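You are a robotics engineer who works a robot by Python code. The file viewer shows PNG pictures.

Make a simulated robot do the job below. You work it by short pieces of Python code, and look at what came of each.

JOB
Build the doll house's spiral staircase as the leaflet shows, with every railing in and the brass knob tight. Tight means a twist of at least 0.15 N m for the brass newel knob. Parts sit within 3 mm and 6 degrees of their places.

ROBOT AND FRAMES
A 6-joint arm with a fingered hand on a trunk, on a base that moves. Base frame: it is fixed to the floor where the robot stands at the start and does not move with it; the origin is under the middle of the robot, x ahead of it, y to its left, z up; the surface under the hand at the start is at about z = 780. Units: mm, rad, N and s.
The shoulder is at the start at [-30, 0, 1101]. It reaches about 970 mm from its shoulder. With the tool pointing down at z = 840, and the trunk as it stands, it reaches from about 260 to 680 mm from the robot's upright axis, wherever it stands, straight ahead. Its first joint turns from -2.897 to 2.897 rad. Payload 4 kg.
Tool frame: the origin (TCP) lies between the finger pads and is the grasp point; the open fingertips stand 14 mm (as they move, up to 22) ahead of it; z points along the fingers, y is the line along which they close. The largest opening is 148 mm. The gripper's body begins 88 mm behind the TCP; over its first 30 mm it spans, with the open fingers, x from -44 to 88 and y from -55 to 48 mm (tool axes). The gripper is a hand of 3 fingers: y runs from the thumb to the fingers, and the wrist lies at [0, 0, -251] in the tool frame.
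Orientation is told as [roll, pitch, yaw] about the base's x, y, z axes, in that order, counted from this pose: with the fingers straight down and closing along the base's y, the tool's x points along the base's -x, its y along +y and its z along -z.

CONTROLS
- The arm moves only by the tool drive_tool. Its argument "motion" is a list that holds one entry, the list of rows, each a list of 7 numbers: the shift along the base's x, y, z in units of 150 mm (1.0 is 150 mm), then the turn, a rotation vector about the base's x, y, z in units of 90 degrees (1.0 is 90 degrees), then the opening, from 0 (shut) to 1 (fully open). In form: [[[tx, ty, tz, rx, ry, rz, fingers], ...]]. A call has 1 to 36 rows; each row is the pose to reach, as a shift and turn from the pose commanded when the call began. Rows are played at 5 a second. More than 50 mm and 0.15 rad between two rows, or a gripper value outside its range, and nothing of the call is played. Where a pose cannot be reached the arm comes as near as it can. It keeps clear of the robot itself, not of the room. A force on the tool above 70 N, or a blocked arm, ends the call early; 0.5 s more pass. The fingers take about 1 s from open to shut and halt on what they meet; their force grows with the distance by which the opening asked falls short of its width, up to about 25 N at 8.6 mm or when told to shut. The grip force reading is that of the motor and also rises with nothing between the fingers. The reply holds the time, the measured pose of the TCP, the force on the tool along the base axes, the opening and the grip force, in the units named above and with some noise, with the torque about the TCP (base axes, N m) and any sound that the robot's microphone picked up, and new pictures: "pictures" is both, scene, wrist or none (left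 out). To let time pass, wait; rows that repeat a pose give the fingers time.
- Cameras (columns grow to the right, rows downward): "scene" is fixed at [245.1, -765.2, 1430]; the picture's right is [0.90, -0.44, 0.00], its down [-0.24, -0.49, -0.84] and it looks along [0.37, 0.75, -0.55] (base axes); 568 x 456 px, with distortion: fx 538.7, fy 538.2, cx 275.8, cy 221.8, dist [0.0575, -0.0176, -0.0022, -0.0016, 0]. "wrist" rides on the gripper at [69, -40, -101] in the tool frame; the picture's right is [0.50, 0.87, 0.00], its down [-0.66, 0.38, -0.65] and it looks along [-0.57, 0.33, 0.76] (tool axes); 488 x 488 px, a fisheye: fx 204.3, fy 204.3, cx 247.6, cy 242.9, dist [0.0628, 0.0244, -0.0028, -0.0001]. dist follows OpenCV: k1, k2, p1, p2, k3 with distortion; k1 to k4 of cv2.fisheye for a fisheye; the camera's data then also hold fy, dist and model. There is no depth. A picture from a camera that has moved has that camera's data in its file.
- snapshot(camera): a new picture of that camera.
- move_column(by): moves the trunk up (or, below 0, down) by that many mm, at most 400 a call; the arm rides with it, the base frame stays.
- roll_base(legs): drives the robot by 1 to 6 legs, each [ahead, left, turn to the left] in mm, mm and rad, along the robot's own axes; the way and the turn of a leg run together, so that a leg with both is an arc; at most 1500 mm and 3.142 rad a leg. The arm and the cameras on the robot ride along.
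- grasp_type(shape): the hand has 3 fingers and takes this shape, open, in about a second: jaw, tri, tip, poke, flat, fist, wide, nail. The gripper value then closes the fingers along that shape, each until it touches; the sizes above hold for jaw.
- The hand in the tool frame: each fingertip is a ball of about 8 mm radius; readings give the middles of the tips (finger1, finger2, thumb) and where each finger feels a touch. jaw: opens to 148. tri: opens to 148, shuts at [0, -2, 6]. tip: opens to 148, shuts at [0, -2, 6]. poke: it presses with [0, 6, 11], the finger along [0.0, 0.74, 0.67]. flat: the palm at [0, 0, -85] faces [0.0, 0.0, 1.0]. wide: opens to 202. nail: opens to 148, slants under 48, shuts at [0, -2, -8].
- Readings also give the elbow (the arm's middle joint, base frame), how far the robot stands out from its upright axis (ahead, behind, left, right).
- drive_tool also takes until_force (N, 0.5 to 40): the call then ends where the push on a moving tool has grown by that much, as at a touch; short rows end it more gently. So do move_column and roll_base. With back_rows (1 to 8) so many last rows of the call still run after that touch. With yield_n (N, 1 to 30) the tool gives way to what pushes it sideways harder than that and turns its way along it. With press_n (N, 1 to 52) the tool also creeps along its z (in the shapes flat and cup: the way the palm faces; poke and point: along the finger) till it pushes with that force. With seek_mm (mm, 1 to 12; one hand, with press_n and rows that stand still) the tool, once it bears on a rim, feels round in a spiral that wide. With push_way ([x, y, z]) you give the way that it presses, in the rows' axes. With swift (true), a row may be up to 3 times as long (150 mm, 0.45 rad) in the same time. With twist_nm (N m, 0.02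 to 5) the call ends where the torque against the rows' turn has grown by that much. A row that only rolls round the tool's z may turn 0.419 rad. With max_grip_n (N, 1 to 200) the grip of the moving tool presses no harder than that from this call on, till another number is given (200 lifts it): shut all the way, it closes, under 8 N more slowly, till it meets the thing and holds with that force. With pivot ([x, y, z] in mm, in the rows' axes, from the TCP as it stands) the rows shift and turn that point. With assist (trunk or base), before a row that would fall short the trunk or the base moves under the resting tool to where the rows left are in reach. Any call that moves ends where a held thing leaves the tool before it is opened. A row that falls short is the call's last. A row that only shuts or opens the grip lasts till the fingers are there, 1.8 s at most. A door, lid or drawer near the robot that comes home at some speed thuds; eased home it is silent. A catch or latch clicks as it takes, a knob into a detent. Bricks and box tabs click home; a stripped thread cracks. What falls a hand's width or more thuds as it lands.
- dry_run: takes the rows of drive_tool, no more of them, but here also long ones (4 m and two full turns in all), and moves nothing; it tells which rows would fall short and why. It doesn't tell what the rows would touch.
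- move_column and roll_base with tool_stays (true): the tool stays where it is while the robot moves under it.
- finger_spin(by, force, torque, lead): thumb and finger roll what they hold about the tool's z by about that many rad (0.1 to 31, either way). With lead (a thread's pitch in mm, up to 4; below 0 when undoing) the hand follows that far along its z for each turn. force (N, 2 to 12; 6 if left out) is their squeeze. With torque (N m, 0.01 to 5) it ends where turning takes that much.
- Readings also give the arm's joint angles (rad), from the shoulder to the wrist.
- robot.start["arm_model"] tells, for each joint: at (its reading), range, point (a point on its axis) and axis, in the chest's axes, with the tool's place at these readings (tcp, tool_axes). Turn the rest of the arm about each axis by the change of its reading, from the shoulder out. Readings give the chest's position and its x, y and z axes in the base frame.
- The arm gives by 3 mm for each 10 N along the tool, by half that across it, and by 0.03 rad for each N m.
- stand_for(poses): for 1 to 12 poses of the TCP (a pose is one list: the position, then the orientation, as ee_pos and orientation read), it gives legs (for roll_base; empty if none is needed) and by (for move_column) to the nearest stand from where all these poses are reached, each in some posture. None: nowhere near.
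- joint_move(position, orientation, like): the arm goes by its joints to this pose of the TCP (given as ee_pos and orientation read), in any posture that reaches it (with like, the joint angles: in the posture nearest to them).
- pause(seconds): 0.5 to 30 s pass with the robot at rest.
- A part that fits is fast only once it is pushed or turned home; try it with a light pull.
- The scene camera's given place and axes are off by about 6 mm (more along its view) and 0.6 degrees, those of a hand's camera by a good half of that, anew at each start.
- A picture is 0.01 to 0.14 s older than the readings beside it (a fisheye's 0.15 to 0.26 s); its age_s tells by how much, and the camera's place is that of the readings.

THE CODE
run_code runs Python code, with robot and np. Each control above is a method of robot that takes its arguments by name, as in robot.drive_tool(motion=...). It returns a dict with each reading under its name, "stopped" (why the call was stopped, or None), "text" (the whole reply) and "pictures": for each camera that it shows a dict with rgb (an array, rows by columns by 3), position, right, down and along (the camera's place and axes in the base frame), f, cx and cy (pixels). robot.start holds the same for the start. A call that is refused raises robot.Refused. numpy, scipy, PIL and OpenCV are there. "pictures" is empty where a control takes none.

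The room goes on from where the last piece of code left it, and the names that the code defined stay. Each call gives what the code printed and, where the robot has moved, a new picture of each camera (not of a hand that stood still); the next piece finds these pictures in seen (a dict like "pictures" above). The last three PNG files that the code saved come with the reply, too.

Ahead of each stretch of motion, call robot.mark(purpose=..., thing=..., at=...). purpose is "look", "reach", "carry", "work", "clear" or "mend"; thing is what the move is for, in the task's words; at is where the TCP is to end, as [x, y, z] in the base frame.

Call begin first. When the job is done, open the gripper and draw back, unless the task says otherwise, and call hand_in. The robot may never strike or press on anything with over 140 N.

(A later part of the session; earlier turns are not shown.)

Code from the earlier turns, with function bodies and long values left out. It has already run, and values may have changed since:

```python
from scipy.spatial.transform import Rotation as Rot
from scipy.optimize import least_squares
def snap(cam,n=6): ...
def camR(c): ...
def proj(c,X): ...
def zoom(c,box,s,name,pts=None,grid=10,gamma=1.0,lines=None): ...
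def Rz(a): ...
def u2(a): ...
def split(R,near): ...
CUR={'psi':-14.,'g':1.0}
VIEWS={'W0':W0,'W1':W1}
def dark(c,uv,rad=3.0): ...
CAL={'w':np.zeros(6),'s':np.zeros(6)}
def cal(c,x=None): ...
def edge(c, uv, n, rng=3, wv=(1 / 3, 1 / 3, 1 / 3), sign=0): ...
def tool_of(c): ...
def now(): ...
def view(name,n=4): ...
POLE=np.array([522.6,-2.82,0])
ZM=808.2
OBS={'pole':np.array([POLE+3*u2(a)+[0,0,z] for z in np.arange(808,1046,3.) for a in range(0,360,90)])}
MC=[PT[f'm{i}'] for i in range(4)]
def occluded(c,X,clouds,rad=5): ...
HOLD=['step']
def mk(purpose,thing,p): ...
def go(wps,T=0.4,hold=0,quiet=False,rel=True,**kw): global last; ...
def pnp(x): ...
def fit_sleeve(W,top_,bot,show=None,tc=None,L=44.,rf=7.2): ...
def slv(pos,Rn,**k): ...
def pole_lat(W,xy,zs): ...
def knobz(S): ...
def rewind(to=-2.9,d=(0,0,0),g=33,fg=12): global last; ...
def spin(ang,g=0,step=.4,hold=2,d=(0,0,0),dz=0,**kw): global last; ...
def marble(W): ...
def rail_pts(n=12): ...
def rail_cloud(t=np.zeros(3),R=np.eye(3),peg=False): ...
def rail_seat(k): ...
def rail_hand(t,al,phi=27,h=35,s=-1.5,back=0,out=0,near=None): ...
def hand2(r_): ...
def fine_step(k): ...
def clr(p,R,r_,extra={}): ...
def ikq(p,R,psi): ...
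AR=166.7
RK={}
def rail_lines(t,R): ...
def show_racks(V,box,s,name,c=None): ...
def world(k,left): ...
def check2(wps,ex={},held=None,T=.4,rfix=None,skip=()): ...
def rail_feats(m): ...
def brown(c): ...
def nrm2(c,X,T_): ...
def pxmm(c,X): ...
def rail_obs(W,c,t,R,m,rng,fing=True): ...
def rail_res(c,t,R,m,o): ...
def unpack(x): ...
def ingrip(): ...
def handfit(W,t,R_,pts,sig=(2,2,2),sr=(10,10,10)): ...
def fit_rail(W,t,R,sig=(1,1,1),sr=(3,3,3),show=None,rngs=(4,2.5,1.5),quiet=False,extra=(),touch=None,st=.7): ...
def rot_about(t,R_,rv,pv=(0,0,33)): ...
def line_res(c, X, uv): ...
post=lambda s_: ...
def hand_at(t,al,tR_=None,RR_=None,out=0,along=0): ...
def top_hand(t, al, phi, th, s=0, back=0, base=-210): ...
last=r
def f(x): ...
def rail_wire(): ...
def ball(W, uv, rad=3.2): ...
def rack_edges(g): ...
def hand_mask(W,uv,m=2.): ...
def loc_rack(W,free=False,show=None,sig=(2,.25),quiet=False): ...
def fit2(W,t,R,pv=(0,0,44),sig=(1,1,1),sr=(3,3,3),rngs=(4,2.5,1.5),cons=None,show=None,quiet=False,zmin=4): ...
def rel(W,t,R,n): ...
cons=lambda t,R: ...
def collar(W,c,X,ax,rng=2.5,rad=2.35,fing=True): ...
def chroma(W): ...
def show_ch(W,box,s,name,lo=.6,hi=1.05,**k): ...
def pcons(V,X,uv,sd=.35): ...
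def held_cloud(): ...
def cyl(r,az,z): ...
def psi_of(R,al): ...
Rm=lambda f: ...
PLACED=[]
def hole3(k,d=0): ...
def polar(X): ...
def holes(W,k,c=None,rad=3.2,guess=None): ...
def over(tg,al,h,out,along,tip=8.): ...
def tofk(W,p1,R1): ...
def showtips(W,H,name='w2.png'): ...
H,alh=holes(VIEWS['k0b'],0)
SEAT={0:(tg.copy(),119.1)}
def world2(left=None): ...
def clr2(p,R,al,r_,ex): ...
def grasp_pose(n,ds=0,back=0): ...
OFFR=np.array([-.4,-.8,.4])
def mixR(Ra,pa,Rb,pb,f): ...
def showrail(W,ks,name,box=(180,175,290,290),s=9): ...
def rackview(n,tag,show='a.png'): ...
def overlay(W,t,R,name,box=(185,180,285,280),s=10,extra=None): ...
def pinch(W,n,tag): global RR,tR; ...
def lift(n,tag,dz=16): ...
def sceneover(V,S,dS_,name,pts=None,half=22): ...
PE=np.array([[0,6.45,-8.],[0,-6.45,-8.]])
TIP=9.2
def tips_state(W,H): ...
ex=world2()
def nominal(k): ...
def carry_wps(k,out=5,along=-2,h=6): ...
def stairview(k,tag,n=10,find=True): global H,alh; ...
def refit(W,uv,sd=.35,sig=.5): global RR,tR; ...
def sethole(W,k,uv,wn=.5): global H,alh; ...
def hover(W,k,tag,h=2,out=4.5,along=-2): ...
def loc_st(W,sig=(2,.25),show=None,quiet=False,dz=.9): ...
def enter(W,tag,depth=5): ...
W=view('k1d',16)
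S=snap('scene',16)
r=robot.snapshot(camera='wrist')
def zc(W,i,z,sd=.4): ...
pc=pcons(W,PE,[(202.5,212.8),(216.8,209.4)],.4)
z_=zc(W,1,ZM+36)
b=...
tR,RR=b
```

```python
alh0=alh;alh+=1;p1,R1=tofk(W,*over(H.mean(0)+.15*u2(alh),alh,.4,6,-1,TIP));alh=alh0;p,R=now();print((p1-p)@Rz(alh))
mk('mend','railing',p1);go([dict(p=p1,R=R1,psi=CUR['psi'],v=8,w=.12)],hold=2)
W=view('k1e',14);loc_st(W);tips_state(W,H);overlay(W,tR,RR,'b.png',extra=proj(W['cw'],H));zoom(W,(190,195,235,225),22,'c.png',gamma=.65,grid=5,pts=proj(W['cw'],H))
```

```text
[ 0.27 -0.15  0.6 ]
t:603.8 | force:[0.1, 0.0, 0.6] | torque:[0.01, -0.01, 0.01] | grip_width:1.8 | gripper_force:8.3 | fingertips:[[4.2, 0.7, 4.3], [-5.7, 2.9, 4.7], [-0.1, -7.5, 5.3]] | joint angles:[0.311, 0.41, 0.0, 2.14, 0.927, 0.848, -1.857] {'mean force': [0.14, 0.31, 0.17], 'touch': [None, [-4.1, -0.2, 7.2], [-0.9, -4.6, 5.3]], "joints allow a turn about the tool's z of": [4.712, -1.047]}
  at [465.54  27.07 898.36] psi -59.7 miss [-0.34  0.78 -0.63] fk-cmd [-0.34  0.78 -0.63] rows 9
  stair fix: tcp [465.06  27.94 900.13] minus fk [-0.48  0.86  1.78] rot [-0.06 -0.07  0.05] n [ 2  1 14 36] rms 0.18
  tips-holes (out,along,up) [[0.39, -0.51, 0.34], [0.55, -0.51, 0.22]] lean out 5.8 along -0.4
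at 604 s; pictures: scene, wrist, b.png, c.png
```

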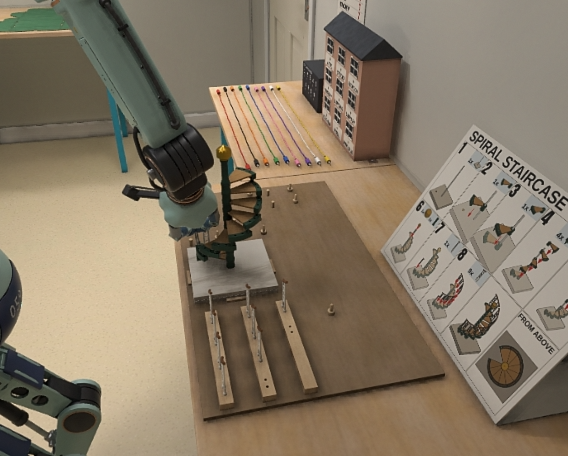

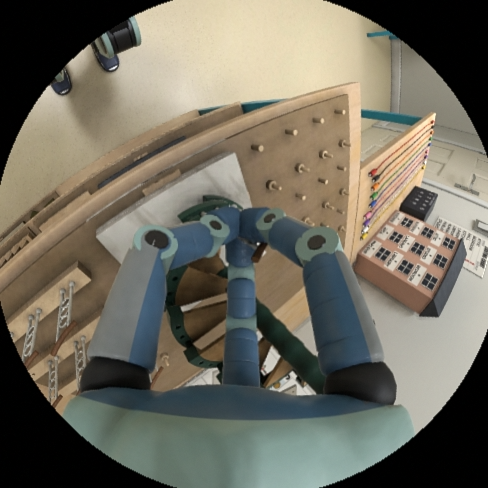

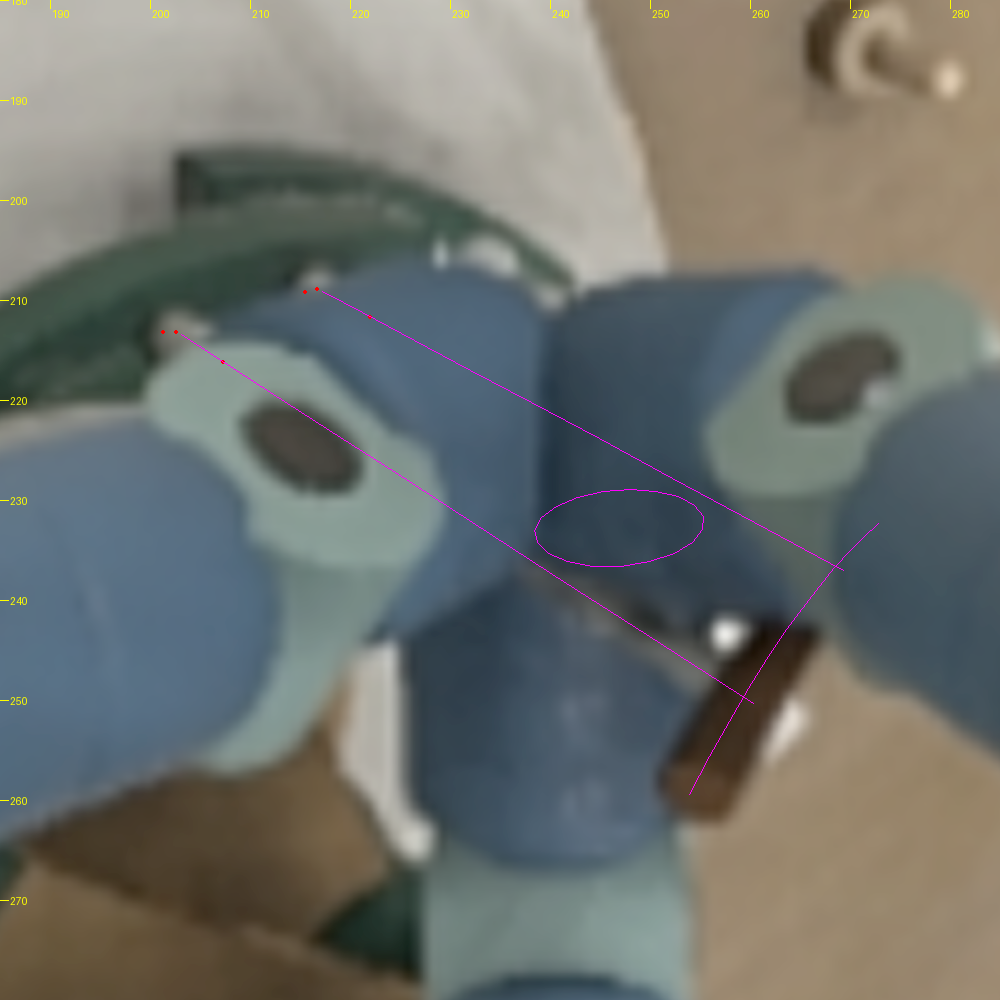

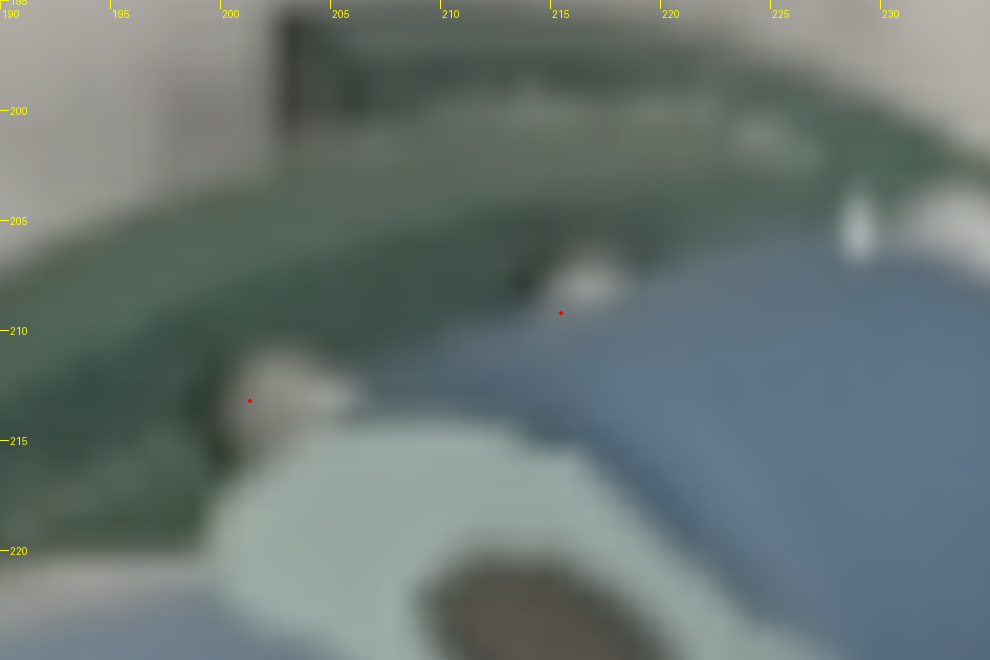

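```python
p,R=now();d=Rz(alh)@[-.25,.4,0]
mk('work','railing',p+d-[0,0,9])
r=go([dict(p=p+d-[0,0,.6],v=5),dict(p=p+d-[0,0,5]-.4*u2(alh),v=7)],hold=2,until_force=2)
W=view('k1f',14);loc_st(W);tips_state(W,H);overlay(W,tR,RR,'b.png',extra=proj(W['cw'],H));zoom(W,(190,195,235,225),22,'c.png',gamma=.65,grid=5,pts=proj(W['cw'],H))
```

```text
t:605.6 | force:[0.2, -0.8, 0.0] | torque:[0.01, -0.01, 0.0] | grip_width:1.8 | gripper_force:5.3 | fingertips:[[3.7, 1.7, 3.8], [-5.7, 2.9, 4.7], [0.1, -5.9, 5.4]] | joint angles:[0.309, 0.421, 0.0, 2.14, 0.934, 0.841, -1.869] {'mean force': [0.4, -0.14, 0.39], 'touch': [None, [-5.6, -1.0, 11.6], None], "joints allow a turn about the tool's z of": [4.887, -1.047]}
  at [465.58  27.63 893.7 ] psi -59.6 miss [-0.31  1.24  0.34] fk-cmd [-0.65  2.02 -0.28] rows 8
  stair fix: tcp [465.47  27.53 895.69] minus fk [-0.11 -0.1   1.98] rot [ 0.06 -0.09 -0.03] n [ 2  1 14 36] rms 0.13
  tips-holes (out,along,up) [[-0.25, -0.42, -4.1], [-0.07, -0.42, -4.2]] lean out 5.9 along -0.4
at 606 s; pictures: scene, wrist, b.png, c.png
```

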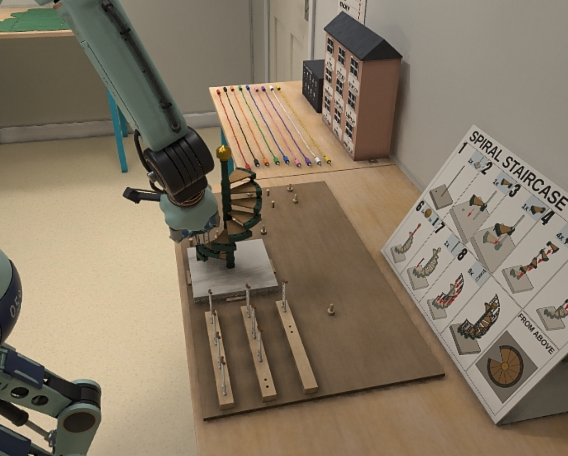

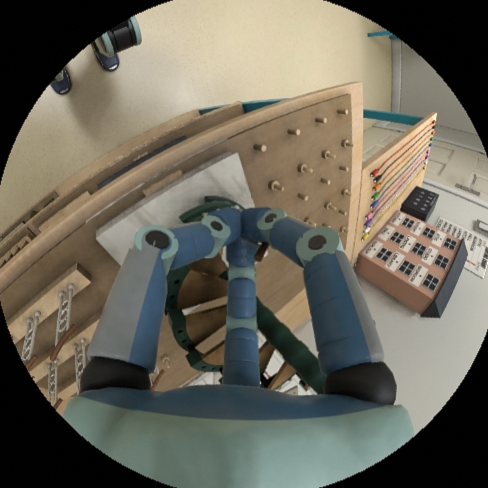

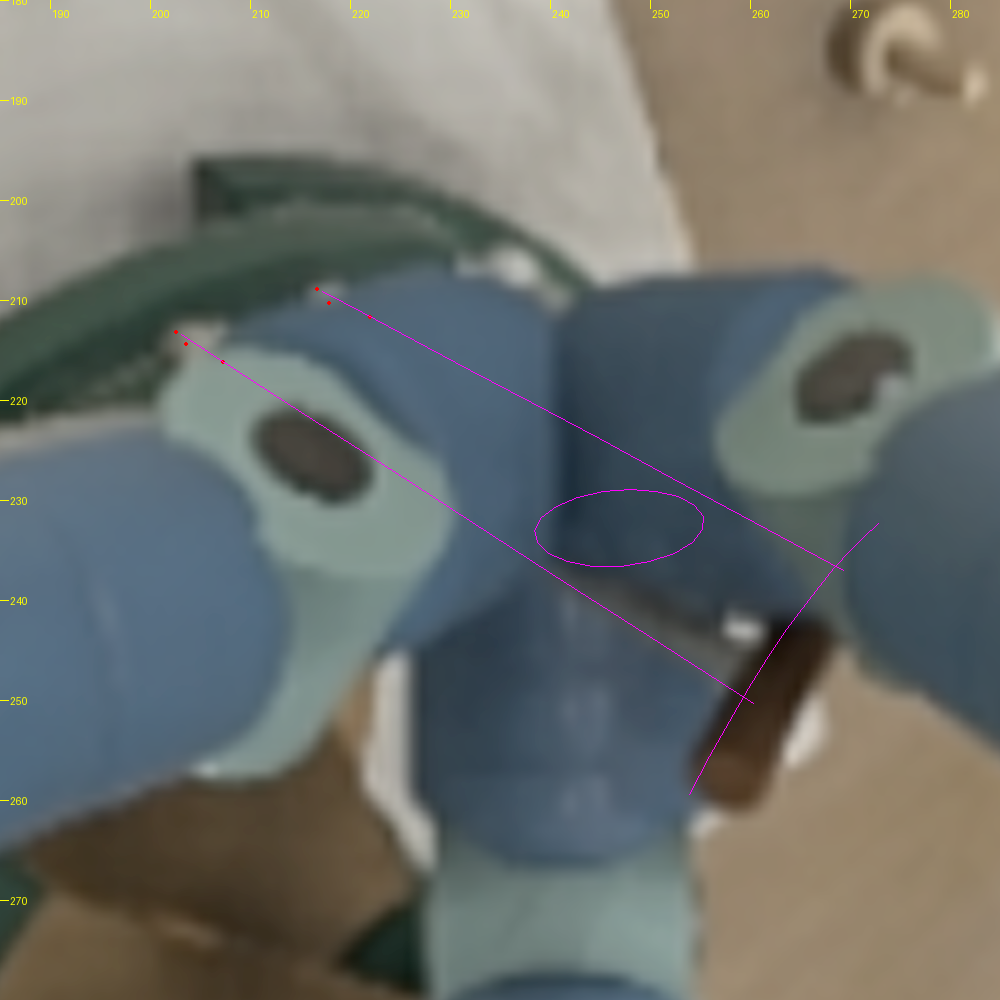

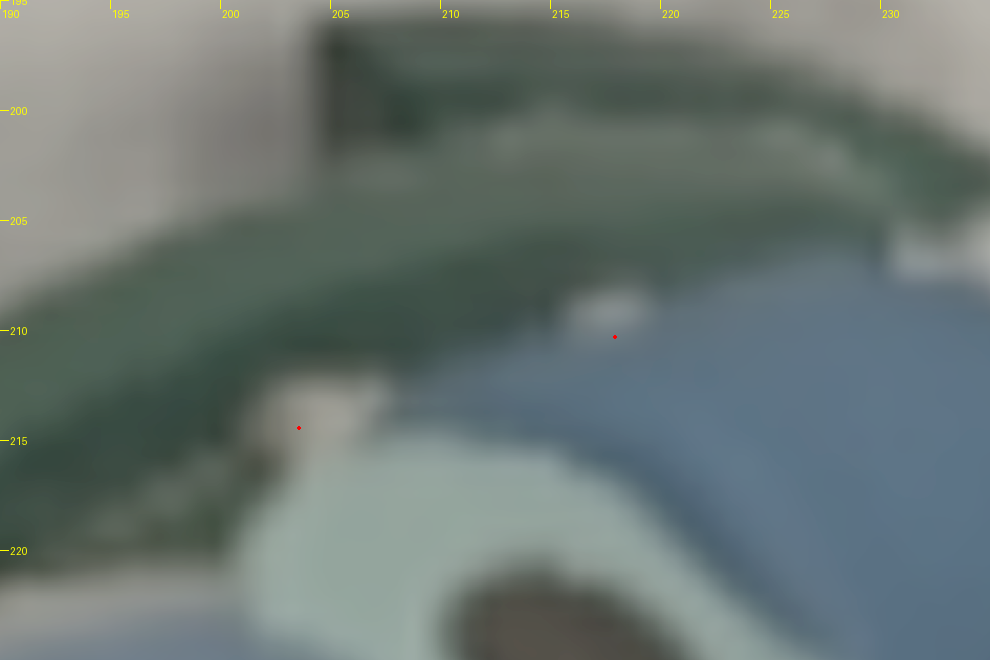

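```python
S=snap('scene',16)
def inholes(W,sd=.3):
    def f(t,R):
        o=[]
        for i,s in enumerate((6.45,-6.45)):
            a=W['pw']+W['Rw']@(t+R@np.array([0,s,0]));z=(W['Rw']@R)[:,2];o+=list(((a+z*(H[i][2]-a[2])/z[2])-H[i])[:2]/sd)
        return np.array(o)
    return f
b=fit2(W,tR+RR@[0,0,2],RR,pv=(0,0,43),sig=(2,2,3),sr=(8,8,8),rngs=(4,2.5,1.5),cons=inholes(W),zmin=46,show='f1.png')
told=(tR,RR);tR,RR=b;tips_state(W,H);ingrip()
zoom(W,(225,222,280,272),18,'b.png',gamma=.6,grid=5)
cS=cal(S);print([ (dark(S,proj(cS,X[None])[0],1.5)-proj(cS,X[None])[0]).round(2) for k_ in(2,3,4) for X in hole3(k_,-.5)])
sceneover(W,S,np.zeros(3),'s.png',np.concatenate([hole3(k_,-.5) for k_ in(1,2,3)]))
```

```text
fit d [ 0.61 -0.39 -0.49  0.97  1.01 -0.82] sd [0.92 0.69 1.57 0.82 1.03 1.54] foot sd [0.22 0.22 1.57] n 6 [False  True] 0 cost 0.3 w 1.87
  tips-holes (out,along,up) [[-0.3, 0.06, -2.45], [-0.33, 0.07, -2.75]] lean out 6.9 along -1.3
  tips [[4.6, 0.4, 44.9], [-3.5, 2.2, 40.1], [6.2, 6.3, 38.9]] touch [None, [0.3, 1.1, 33.2], None]
  foot [473.74  27.33 848.73] yaw 148.6 lean out 6.8 along -1.4
[array([-0.51,  1.88]), array([-1.61,  0.03]), array([0.29, 0.39]), array([0.04, 0.36]), array([-0.23,  0.5 ]), array([-0.39,  0.45])]
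at 608 s; pictures: f1.png, b.png, s.png
```

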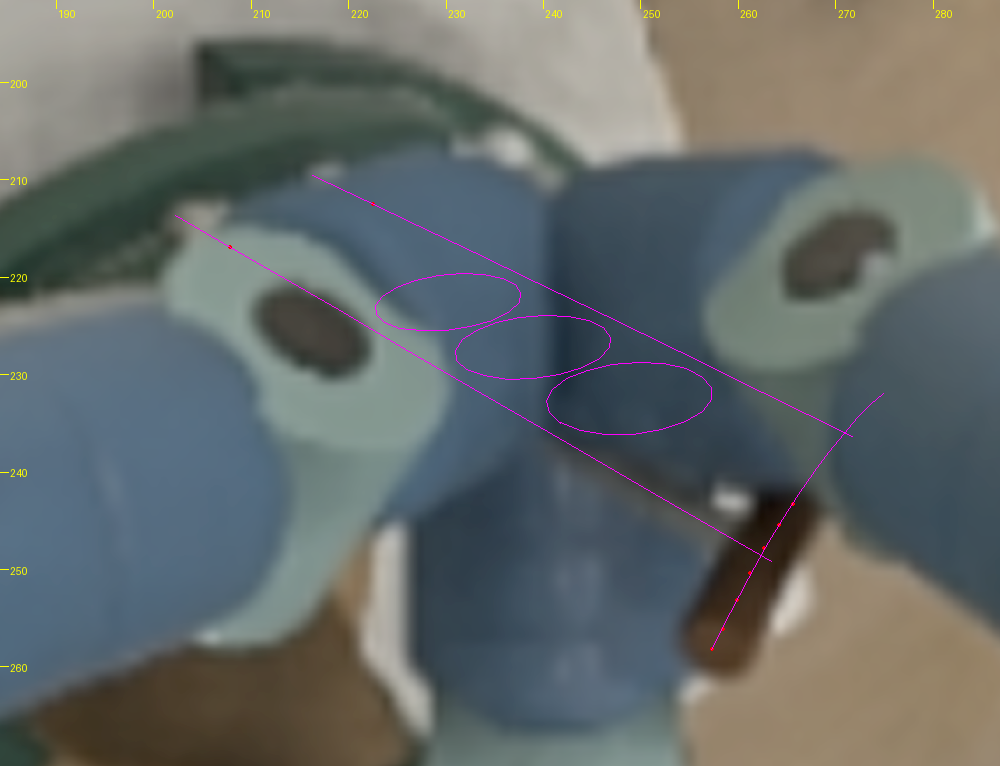

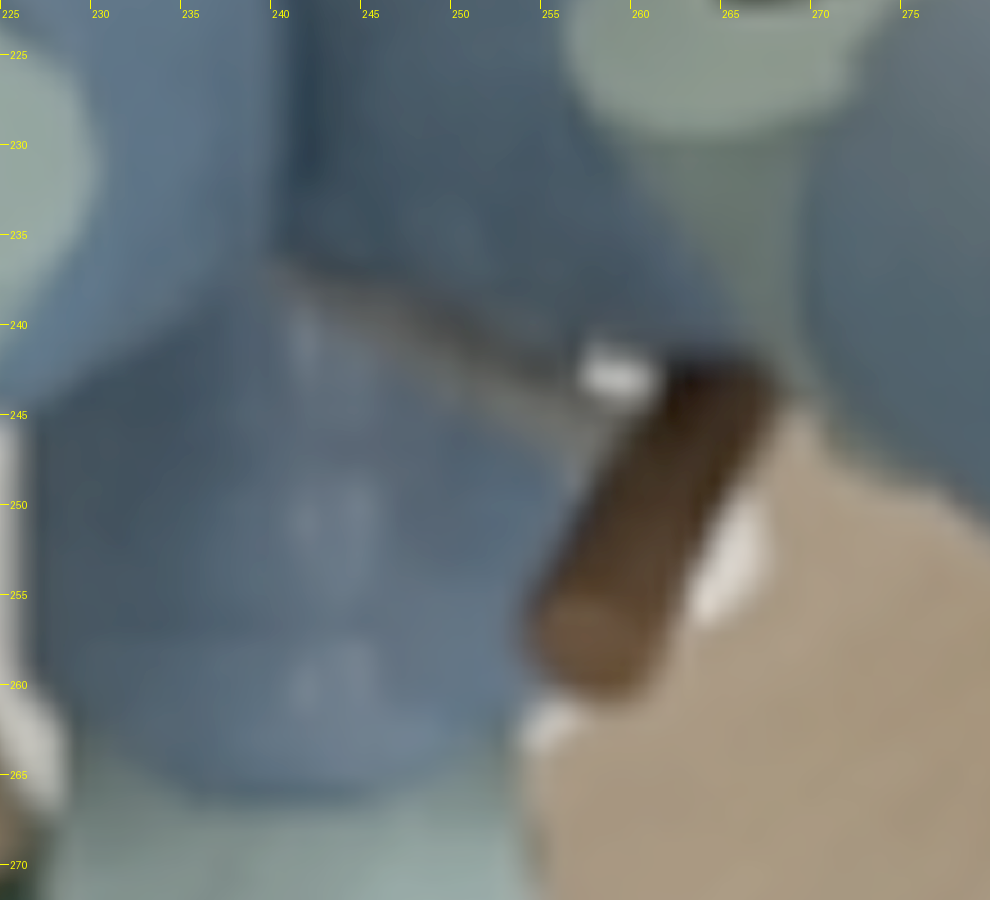

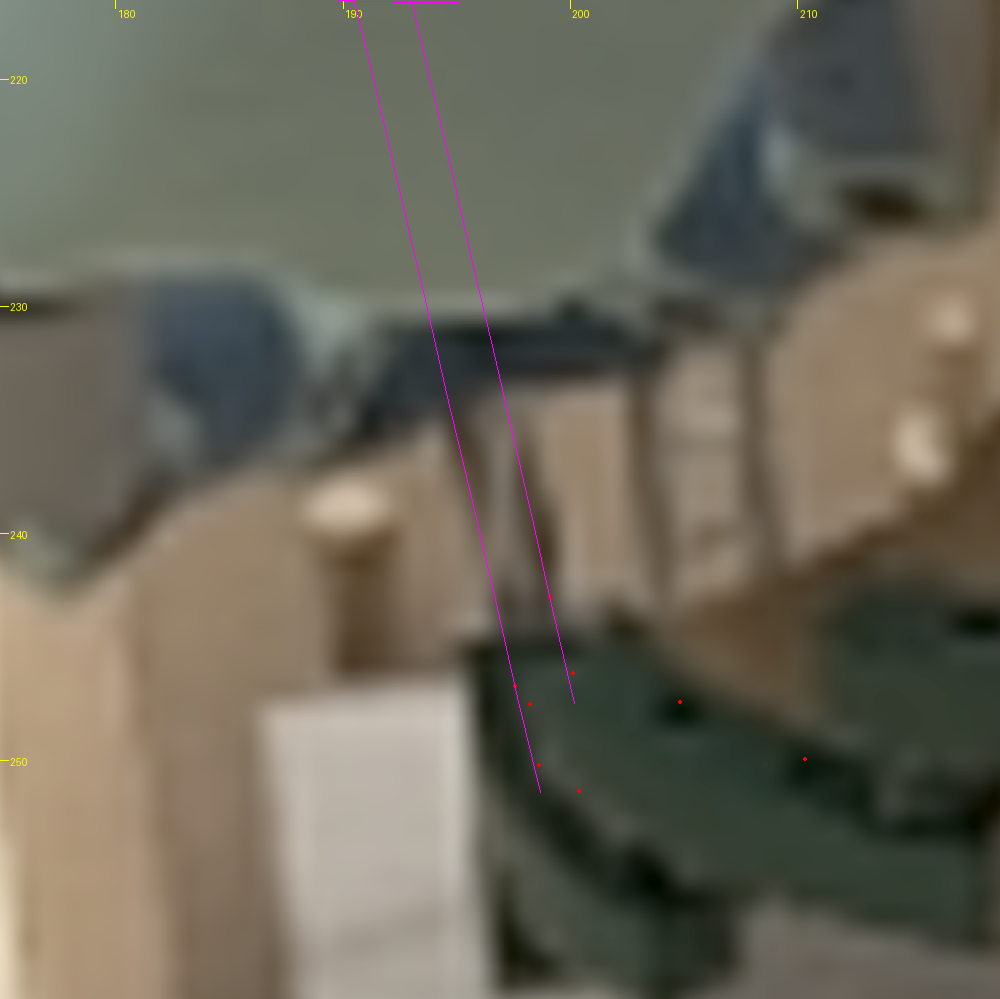

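```python
p,R=now();er=u2(alh)
wps=[dict(p=p-2.5*er+[0,0,-.8],v=7),dict(p=p-3.8*er+[0,0,-4],v=7),dict(p=p-4*er+[0,0,-9],v=7)]
for w in wps: print(clr2(w['p']+W['pw']-p,R,alh,8,ex))
mk('work','railing',wps[-1]['p'])
r=go(wps,hold=2,until_force=3)
W=view('k1g',14);loc_st(W)
b=fit2(W,tR,RR,pv=(0,0,43),sig=(2,2,3),sr=(8,8,8),rngs=(5,2.5,1.5),cons=inholes(W),zmin=46,show='f1.png');tR,RR=b;tips_state(W,H)
zoom(W,(190,195,235,225),22,'c.png',gamma=.65,grid=5,pts=proj(W['cw'],H));S=snap('scene',16);sceneover(W,S,np.zeros(3),'s.png',np.concatenate([hole3(k_,-.5) for k_ in(1,2,3)]))
```

```text
{'s5': (5.8, 30), 'sleeve': (8.4, 29), 'R0': (4.3, 1)}
{'s4': (6.9, 27), 's5': (3.3, 30), 'sleeve': (7.7, 29), 'R0': (3.6, 1)}
{'s3': (7.1, 24), 's4': (3.0, 28), 's5': (2.0, 30), 'sleeve': (7.6, 29), 'R0': (4.0, 2)}
t:610.3 | stopped:stopped in row 9: the force on the tool changed by as much as was asked; the commanded pose now lies on the row's line, as far along as the tool got | force:[0.7, -0.8, 0.3] | torque:[-0.02, -0.03, -0.01] | grip_width:0.8 | gripper_force:8.5 | fingertips:[[5.1, 1.3, 3.6], [-4.6, 2.6, 5.5], [0.1, -5.9, 5.4]] | joint angles:[0.311, 0.44, 0.0, 2.128, 0.939, 0.838, -1.876] {'touch': [None, [-2.7, 1.0, 11.7], None], "joints allow a turn about the tool's z of": [4.887, -1.047], 'stopped in row 9': "the force on the tool changed by as much as was asked; the commanded pose now lies on the row's line, as far along as the tool got"}
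  at [468.06  24.88 888.15] psi -59.7 miss [-0.93 -0.67  3.44] fk-cmd [0. 0. 0.] rows 12
  stair fix: tcp [467.97  25.08 889.92] minus fk [-0.09  0.2   1.77] rot [-0.03 -0.08  0.03] n [ 2  1 14 36] rms 0.13
fit d [ 0.06 -0.7   1.12  0.04 -3.3   1.02] sd [0.69 0.63 1.3  0.79 1.01 1.49] foot sd [0.21 0.21 1.26] n 6 [False  True] 1 cost 0.7 w 1.94
  tips-holes (out,along,up) [[-0.55, 0.19, -7.4], [-0.36, 0.19, -7.74]] lean out 3.5 along -1.4
at 612 s; pictures: scene, wrist, f1.png, c.png, s.png
```

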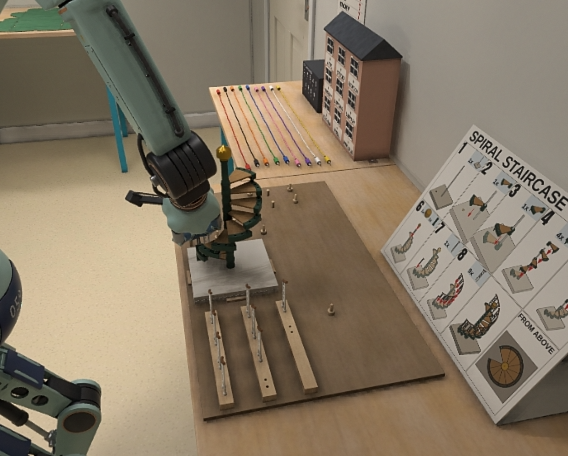

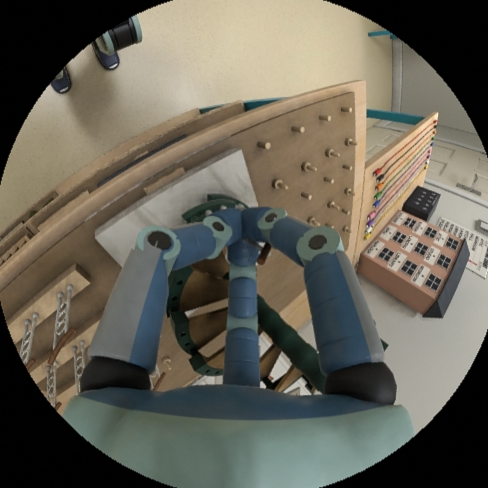

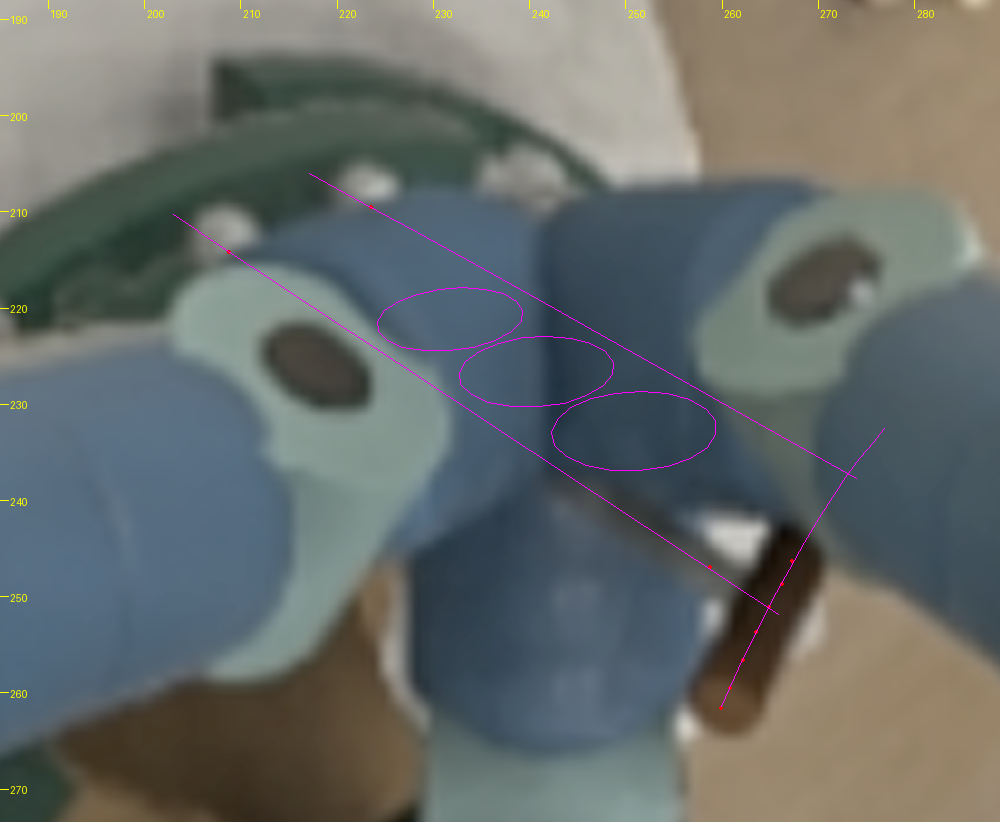

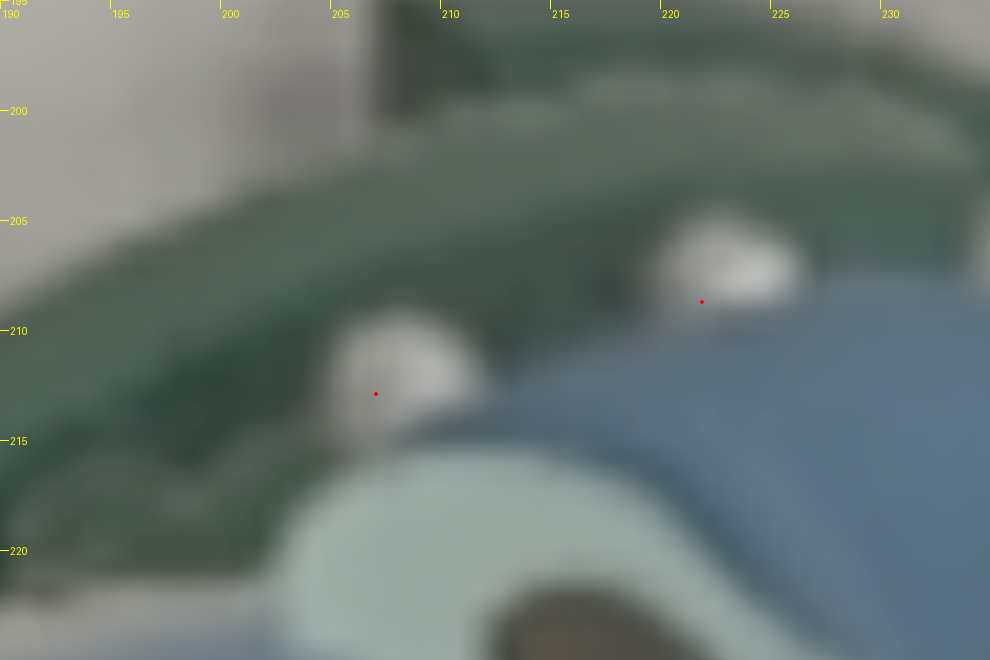

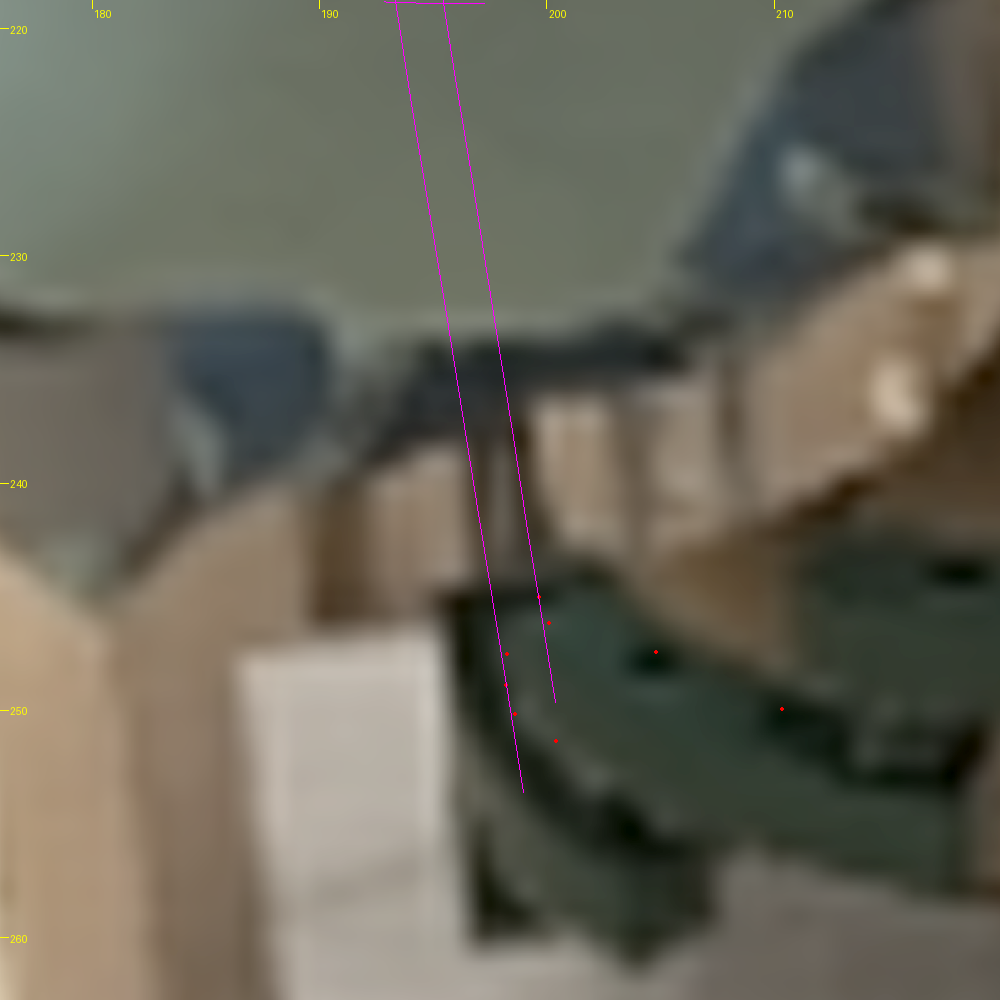

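```python
SEAT[1]=(H.mean(0).copy(),alh);PLACED.append(1);ex=world2()
def desc(W,k):
    t,a=SEAT[k];print('  pinch',(W['pw']+W['Rw']@[0,0,4]-t)@Rz(a),'axis',np.degrees(np.arcsin(-W['Rw'][:,2]@Rz(a)))[:2],'psi-al',(split(W['Rw'],a-210)[0]-a))
desc(VIEWS['k0h'],0);desc(W,1)
def relpose(k,s=7.5,y=2,h=43,out=-3,phi=33):
    t,a=SEAT[k];p_,R_,ps=rail_hand(t,a,phi,h,s,0,out=out);return p_+y*u2(a+90),R_
for s,out in((7.5,-3),(8.5,-3),(7.5,-1)):
    p1,R1=relpose(1,s=s,out=out);print(s,out,[clr(p1-d*u2(alh),R1,19,ex) for d in(0,2.6)])
print(clr(W['pw'],W['Rw'],8,ex),clr(W['pw'],W['Rw'],13,ex))
```

```text
pinch [ 8.72  2.34 42.36] axis [-3.24 35.08] psi-al -209.70135722698325
  pinch [ 5.03  2.45 42.45] axis [-6.92 34.29] psi-al -208.15716838705112
7.5 -3 [{'s4': (6.8, 26), 's5': (6.7, 30), 'R0': (8.4, 1), 'R1': (2.4, 18)}, {'s4': (4.7, 26), 's5': (4.4, 30), 'sleeve': (8.3, 26), 'R0': (5.9, 1), 'R1': (4.4, 1)}]
8.5 -3 [{'s4': (7.6, 26), 's5': (7.6, 30), 'R1': (1.4, 18)}, {'s4': (5.5, 26), 's5': (5.3, 30), 'R0': (6.9, 1), 'R1': (3.9, 18)}]
7.5 -1 [{'s4': (8.2, 26), 's5': (8.6, 30), 'R0': (8.8, 1), 'R1': (2.3, 18)}, {'s4': (6.2, 26), 's5': (6.4, 30), 'sleeve': (8.9, 26), 'R0': (6.3, 1), 'R1': (4.8, 1)}]
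{'s4': (7.3, 28), 's5': (5.7, 30), 'R0': (6.4, 1), 'R1': (-5.6, 18)} {'s3': (8.9, 24), 's4': (5.0, 27), 's5': (2.9, 30), 'sleeve': (8.3, 29), 'R0': (5.7, 1), 'R1': (-1.2, 18)}
at 612 s; pictures: none, as the robot has not moved
```

```python
def release(W,k,tag,s=7.5,out=-2,g=24):
    p1,R1=tofk(W,*relpose(k,s=s,out=out,h=44));p,R=now();CUR['g']=min(8,last['grip_width'])/148
    mk('clear','railing',p1)
    Rm=Rot.from_rotvec(.35*Rot.from_matrix(R1@R.T).as_rotvec()).as_matrix()@R
    go([dict(p=p+.35*(p1-p),R=Rm,psi=CUR['psi'],g=12,t=.35),dict(p=p1,R=R1,psi=CUR['psi'],g=g,t=.5)],hold=2,quiet=True);HOLD[0]=None
    W=view(tag,10);loc_st(W);desc(W,k);showrail(W,[k-1,k],'a.png');return W
W=release(W,1,'k1h')
```

```text
at [466.67  25.82 889.88] psi -61.9 miss [ 0.75 -0.98  0.1 ] fk-cmd [ 0.75 -0.98  0.1 ] rows 9
  stair fix: tcp [466.04  26.96 891.75] minus fk [-0.63  1.14  1.88] rot [ 0.   -0.07  0.1 ] n [ 2  0 16 31] rms 0.19
  pinch [ 7.3   1.94 44.19] axis [-1.78 32.63] psi-al -210.28154196722534
at 614 s; pictures: scene, wrist, a.png
```

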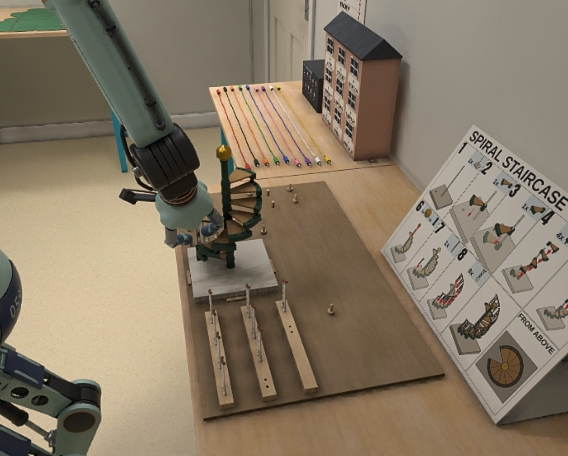

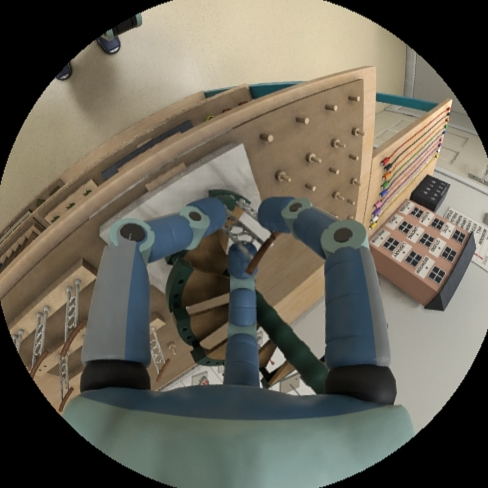

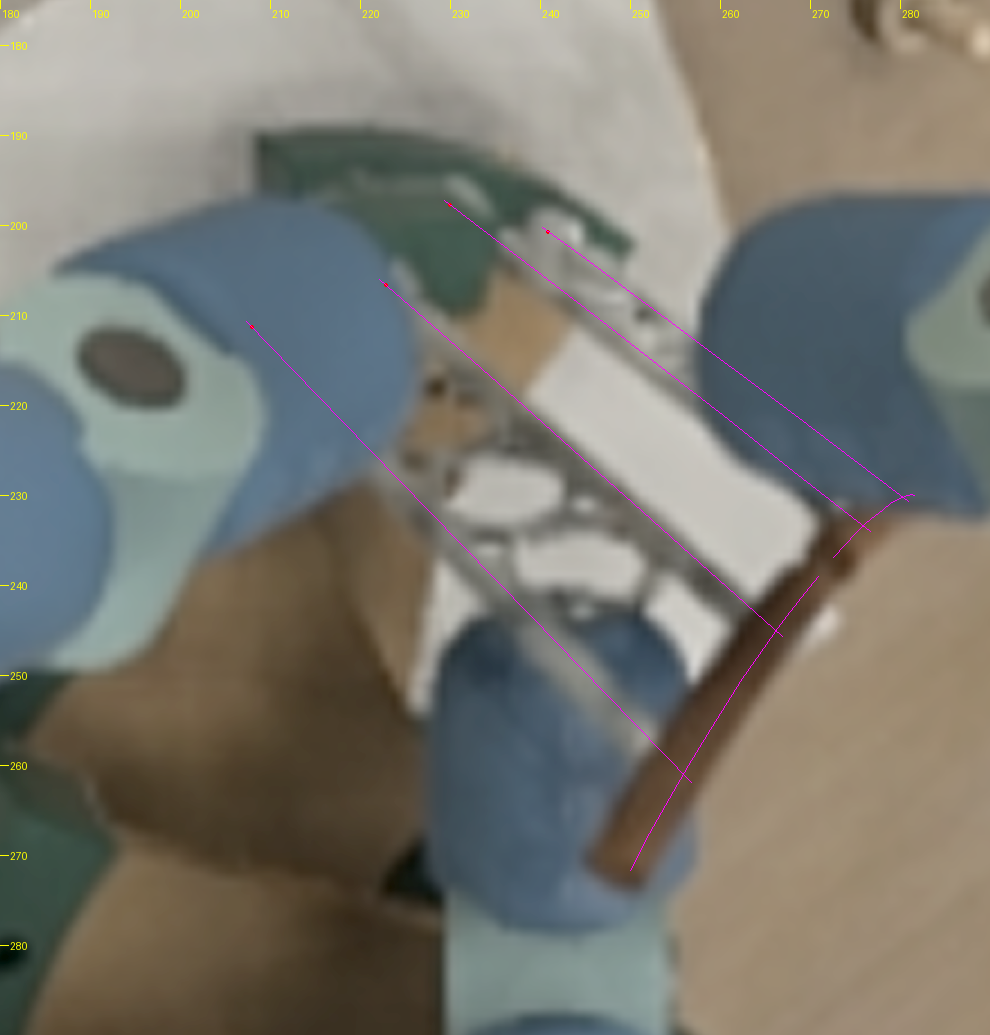

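```python
GP=dict(phi=30,h=46,s=2.5,y=-.5,out=0)
def to_rack(n,mids,tag,dry=False):
    p,R=now();ps0=CUR['psi'];pg,Rg,psg=grasp_pose(n,3);pg=pg-OFFR;zg=Rg[:,2]
    w=[dict(p=p-30*R[:,2],g=26,v=70)]+[dict(p=np.array(q,float),g=30,v=v_,**mixR(R,ps0,Rg,psg,f)) for q,f,v_ in mids]+[dict(p=pg-60*zg,v=235,**mixR(R,ps0,Rg,psg,1)),dict(p=pg-28*zg,v=130),dict(p=pg,v=60)]
    res=check2(w,world2())
    if dry or min([v[0] for v in res.values()])<1.5: print('not run');return None
    mk('reach','railing',pg);go(w,hold=2,quiet=True);return rackview(n,tag)
p,R=now()
W=to_rack('0d',[(p+[-40,-30,65],.15,170),([395,-150,950],.6,235)],'r2a')
```

```text
rows 16 {'s3': (11.2, 0.0, 22), 's4': (7.4, 0.0, 25), 's5': (8.3, 0.0, 30), 'sleeve': (11.0, 0.0, 26), 'R0': (9.4, 0.0, 1), 'R1': (3.9, 0.0, 19), 'Rk0d': (7.2, 11.8, 18)} J5 0.47..1.04 J6min 0.74 J7 -2.14..-1.86 J4min 1.40 err 0.0 maxdq 0.16
  at [ 402.87 -267.92  849.93] psi -43.3 miss [ 0.12  0.32 -0.43] fk-cmd [ 0.87 -0.66 -0.34] rows 18
  rack fix: tcp [ 402.79 -268.19  850.69] minus fk [-0.08 -0.28  0.76] rot [0.16 0.02 0.01] n 51 rms 0.12 []
  pinch [ 5.26 -1.42 45.92] axis [ 0.02 28.55]
at 618 s; pictures: scene, wrist, a.png
```

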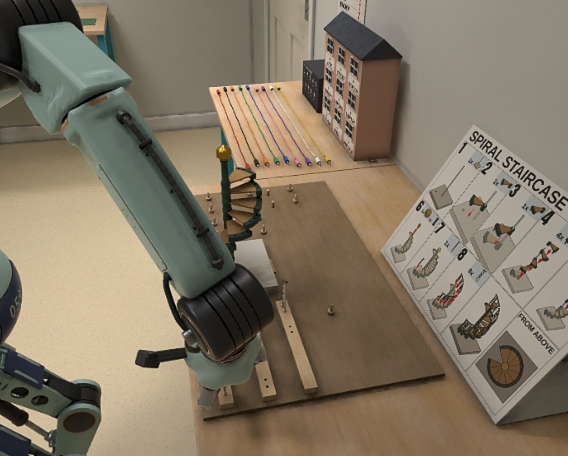

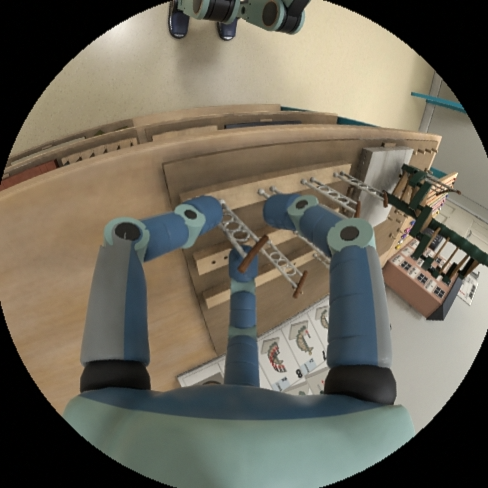

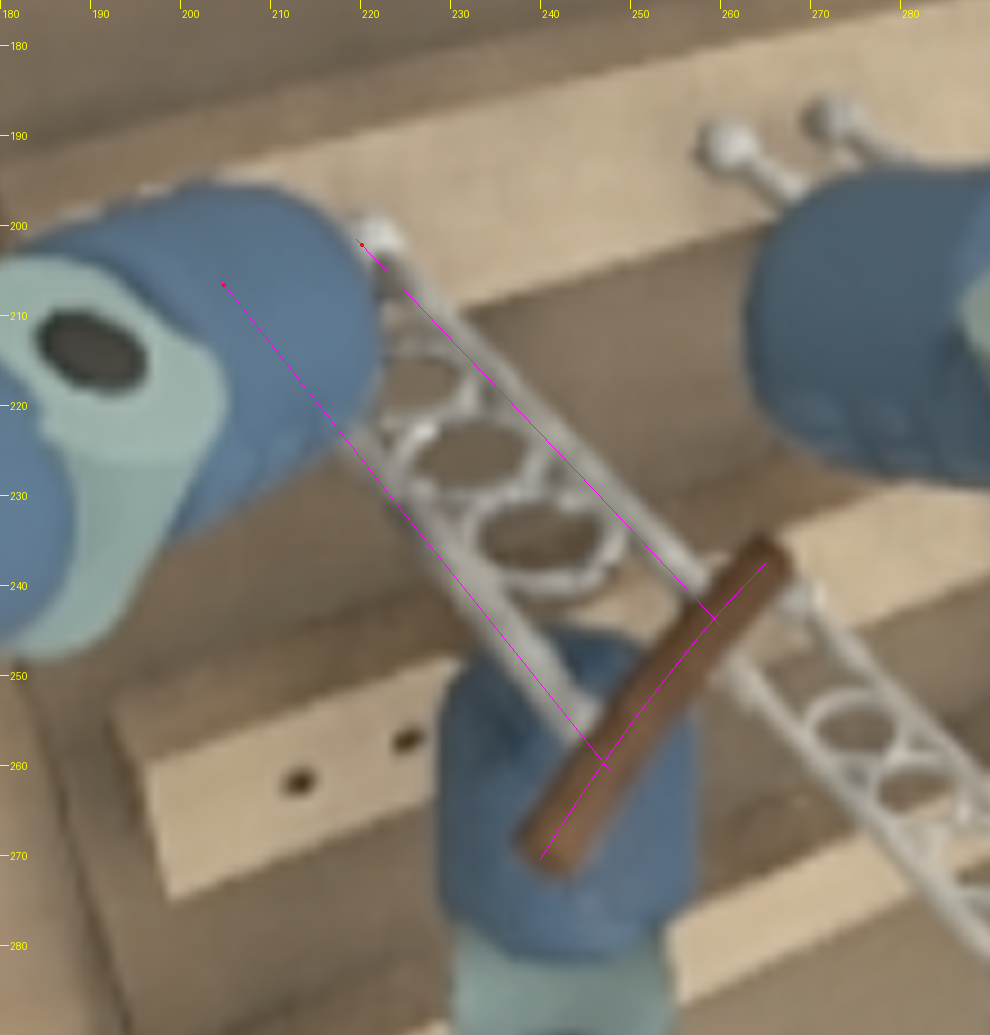

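```python
def refine(W,n):
    t0=(RK[n]-W['pw'])@W['Rw'];R0_=W['Rw'].T@Rz(AR);h=HOLD[0];HOLD[0]=None
    a=fit2(W,t0,R0_,pv=(0,0,0),sig=(1,1.5,.05),sr=(.5,.5,.3),rngs=(2.5,1.5),zmin=50,quiet=True);d=rel(W,*a,n);HOLD[0]=h
    print('  rack offset',d);RK[n]=RK[n]+Rz(AR)@(d[0]*[1,1,0])
def pinch(W,n,tag,f=6):
    global tR,RR
    p1,R1,ps=grasp_pose(n);p1,R1=tofk(W,p1,R1)
    mk('reach','railing',p1)
    r=go([dict(p=p1,R=R1,psi=ps,g=0,t=.7),dict(t=.5)],hold=1,max_grip_n=f);HOLD[0]='rail'
    V=view(tag+'b',8);pw,Rw,cw=loc_rack(V);print('  pinch',(pw+Rw@[0,0,4]-RK[n])@Rz(AR))
    t0=(RK[n]-pw)@Rw;R0_=Rw.T@Rz(AR)
    cons=lambda t,R:np.concatenate([((t+R@np.array([0,s*6.45,-2])-t0)@R0_-[0,s*6.45,0])[:2]/.3 for s in(1,-1)]+[[((t-t0)@R0_)[2]/1.2-.7]])
    tR,RR=fit2(V,t0,R0_,sig=(4,4,4),sr=(5,5,5),rngs=(6,3,1.5),cons=cons,zmin=46);print(rel(V,tR,RR,n));ingrip();overlay(V,tR,RR,'a.png');return V
refine(W,'0d');V=pinch(W,'0d','r2')
if sum(t_ is not None for t_ in last['touch'])>=3: V=lift('0d','r2')
```

```text
rack offset (array([ 0.28, -0.48, -0.  ]), array([-0.18, -0.08, -0.08]))
t:620.8 | force:[-0.9, -0.4, 0.1] | torque:[-0.04, 0.02, 0.0] | grip_width:12.6 | gripper_force:5.9 | fingertips:[[8.1, 4.4, 2.5], [-9.3, 5.3, 4.6], [0.3, -10.0, 3.6]] | joint angles:[0.768, 0.82, 0.0, 1.457, 0.497, 1.201, -2.129] {'mean force': [-0.14, -0.15, -0.13], 'touch': [[2.7, 6.0, 2.6], [-4.1, 1.9, 3.0], [-4.9, -7.3, 3.7]], "joints allow a turn about the tool's z of": [5.061, -0.873]}
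  at [ 404.93 -268.64  851.04] psi -43.4 miss [-0.27  0.27  1.04] fk-cmd [ 0.43 -0.26  0.77] rows 9
  rack fix: tcp [ 404.9  -269.26  850.82] minus fk [-0.03 -0.62 -0.21] rot [ 0.11 -0.06  0.04] n 58 rms 0.12 []
  pinch [ 2.69 -0.38 46.05]
fit d [-6.66 -0.36 -3.43  0.89 -8.5  -5.96] sd [0.73 0.3  0.73 0.49 1.01 1.86] foot sd [0.47 0.22 0.61] n 14 [ True  True] 6 cost 23.9 w 2.23
(array([-0.13, -0.02, -2.94]), array([ 0.89, -8.5 , -5.96]))
  tips [[16.1, -4.4, 52.5], [-0.6, -0.3, 49.1], [13.8, 9.0, 43.3]] touch [[10.5, -3.8, 52.6], [5.6, 1.5, 49.4], [8.0, 8.6, 44.0]]
  foot [ 407.93 -267.69  798.56] yaw 160.6 lean out -8.5 along -1.4
t:622.3 | force:[1.0, -0.1, 0.2] | torque:[0.01, 0.02, -0.01] | grip_width:12.4 | gripper_force:6.2 | fingertips:[[8.1, 4.4, 2.5], [-9.3, 5.3, 4.6], [-0.5, -9.0, 4.3]] | joint angles:[0.773, 0.799, 0.0, 1.454, 0.497, 1.23, -2.126] {'mean force': [0.03, 0.15, -0.09], 'touch': [[2.3, 4.5, 3.0], [-3.8, 1.3, 3.0], [-4.0, -6.4, 3.3]], "joints allow a turn about the tool's z of": [5.061, -0.873]}
  at [ 405.22 -268.9   865.42] psi -43.2 miss [ 0.3  -0.26 -1.62] fk-cmd [ 0.72 -0.52 -0.85] rows 7
  rack fix: tcp [ 404.78 -270.13  865.96] minus fk [-0.44 -1.23  0.55] rot [ 0.17 -0.04  0.04] n 61 rms 0.12 []
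at 622 s; pictures: scene, wrist, a.png, b.png, c.png
```

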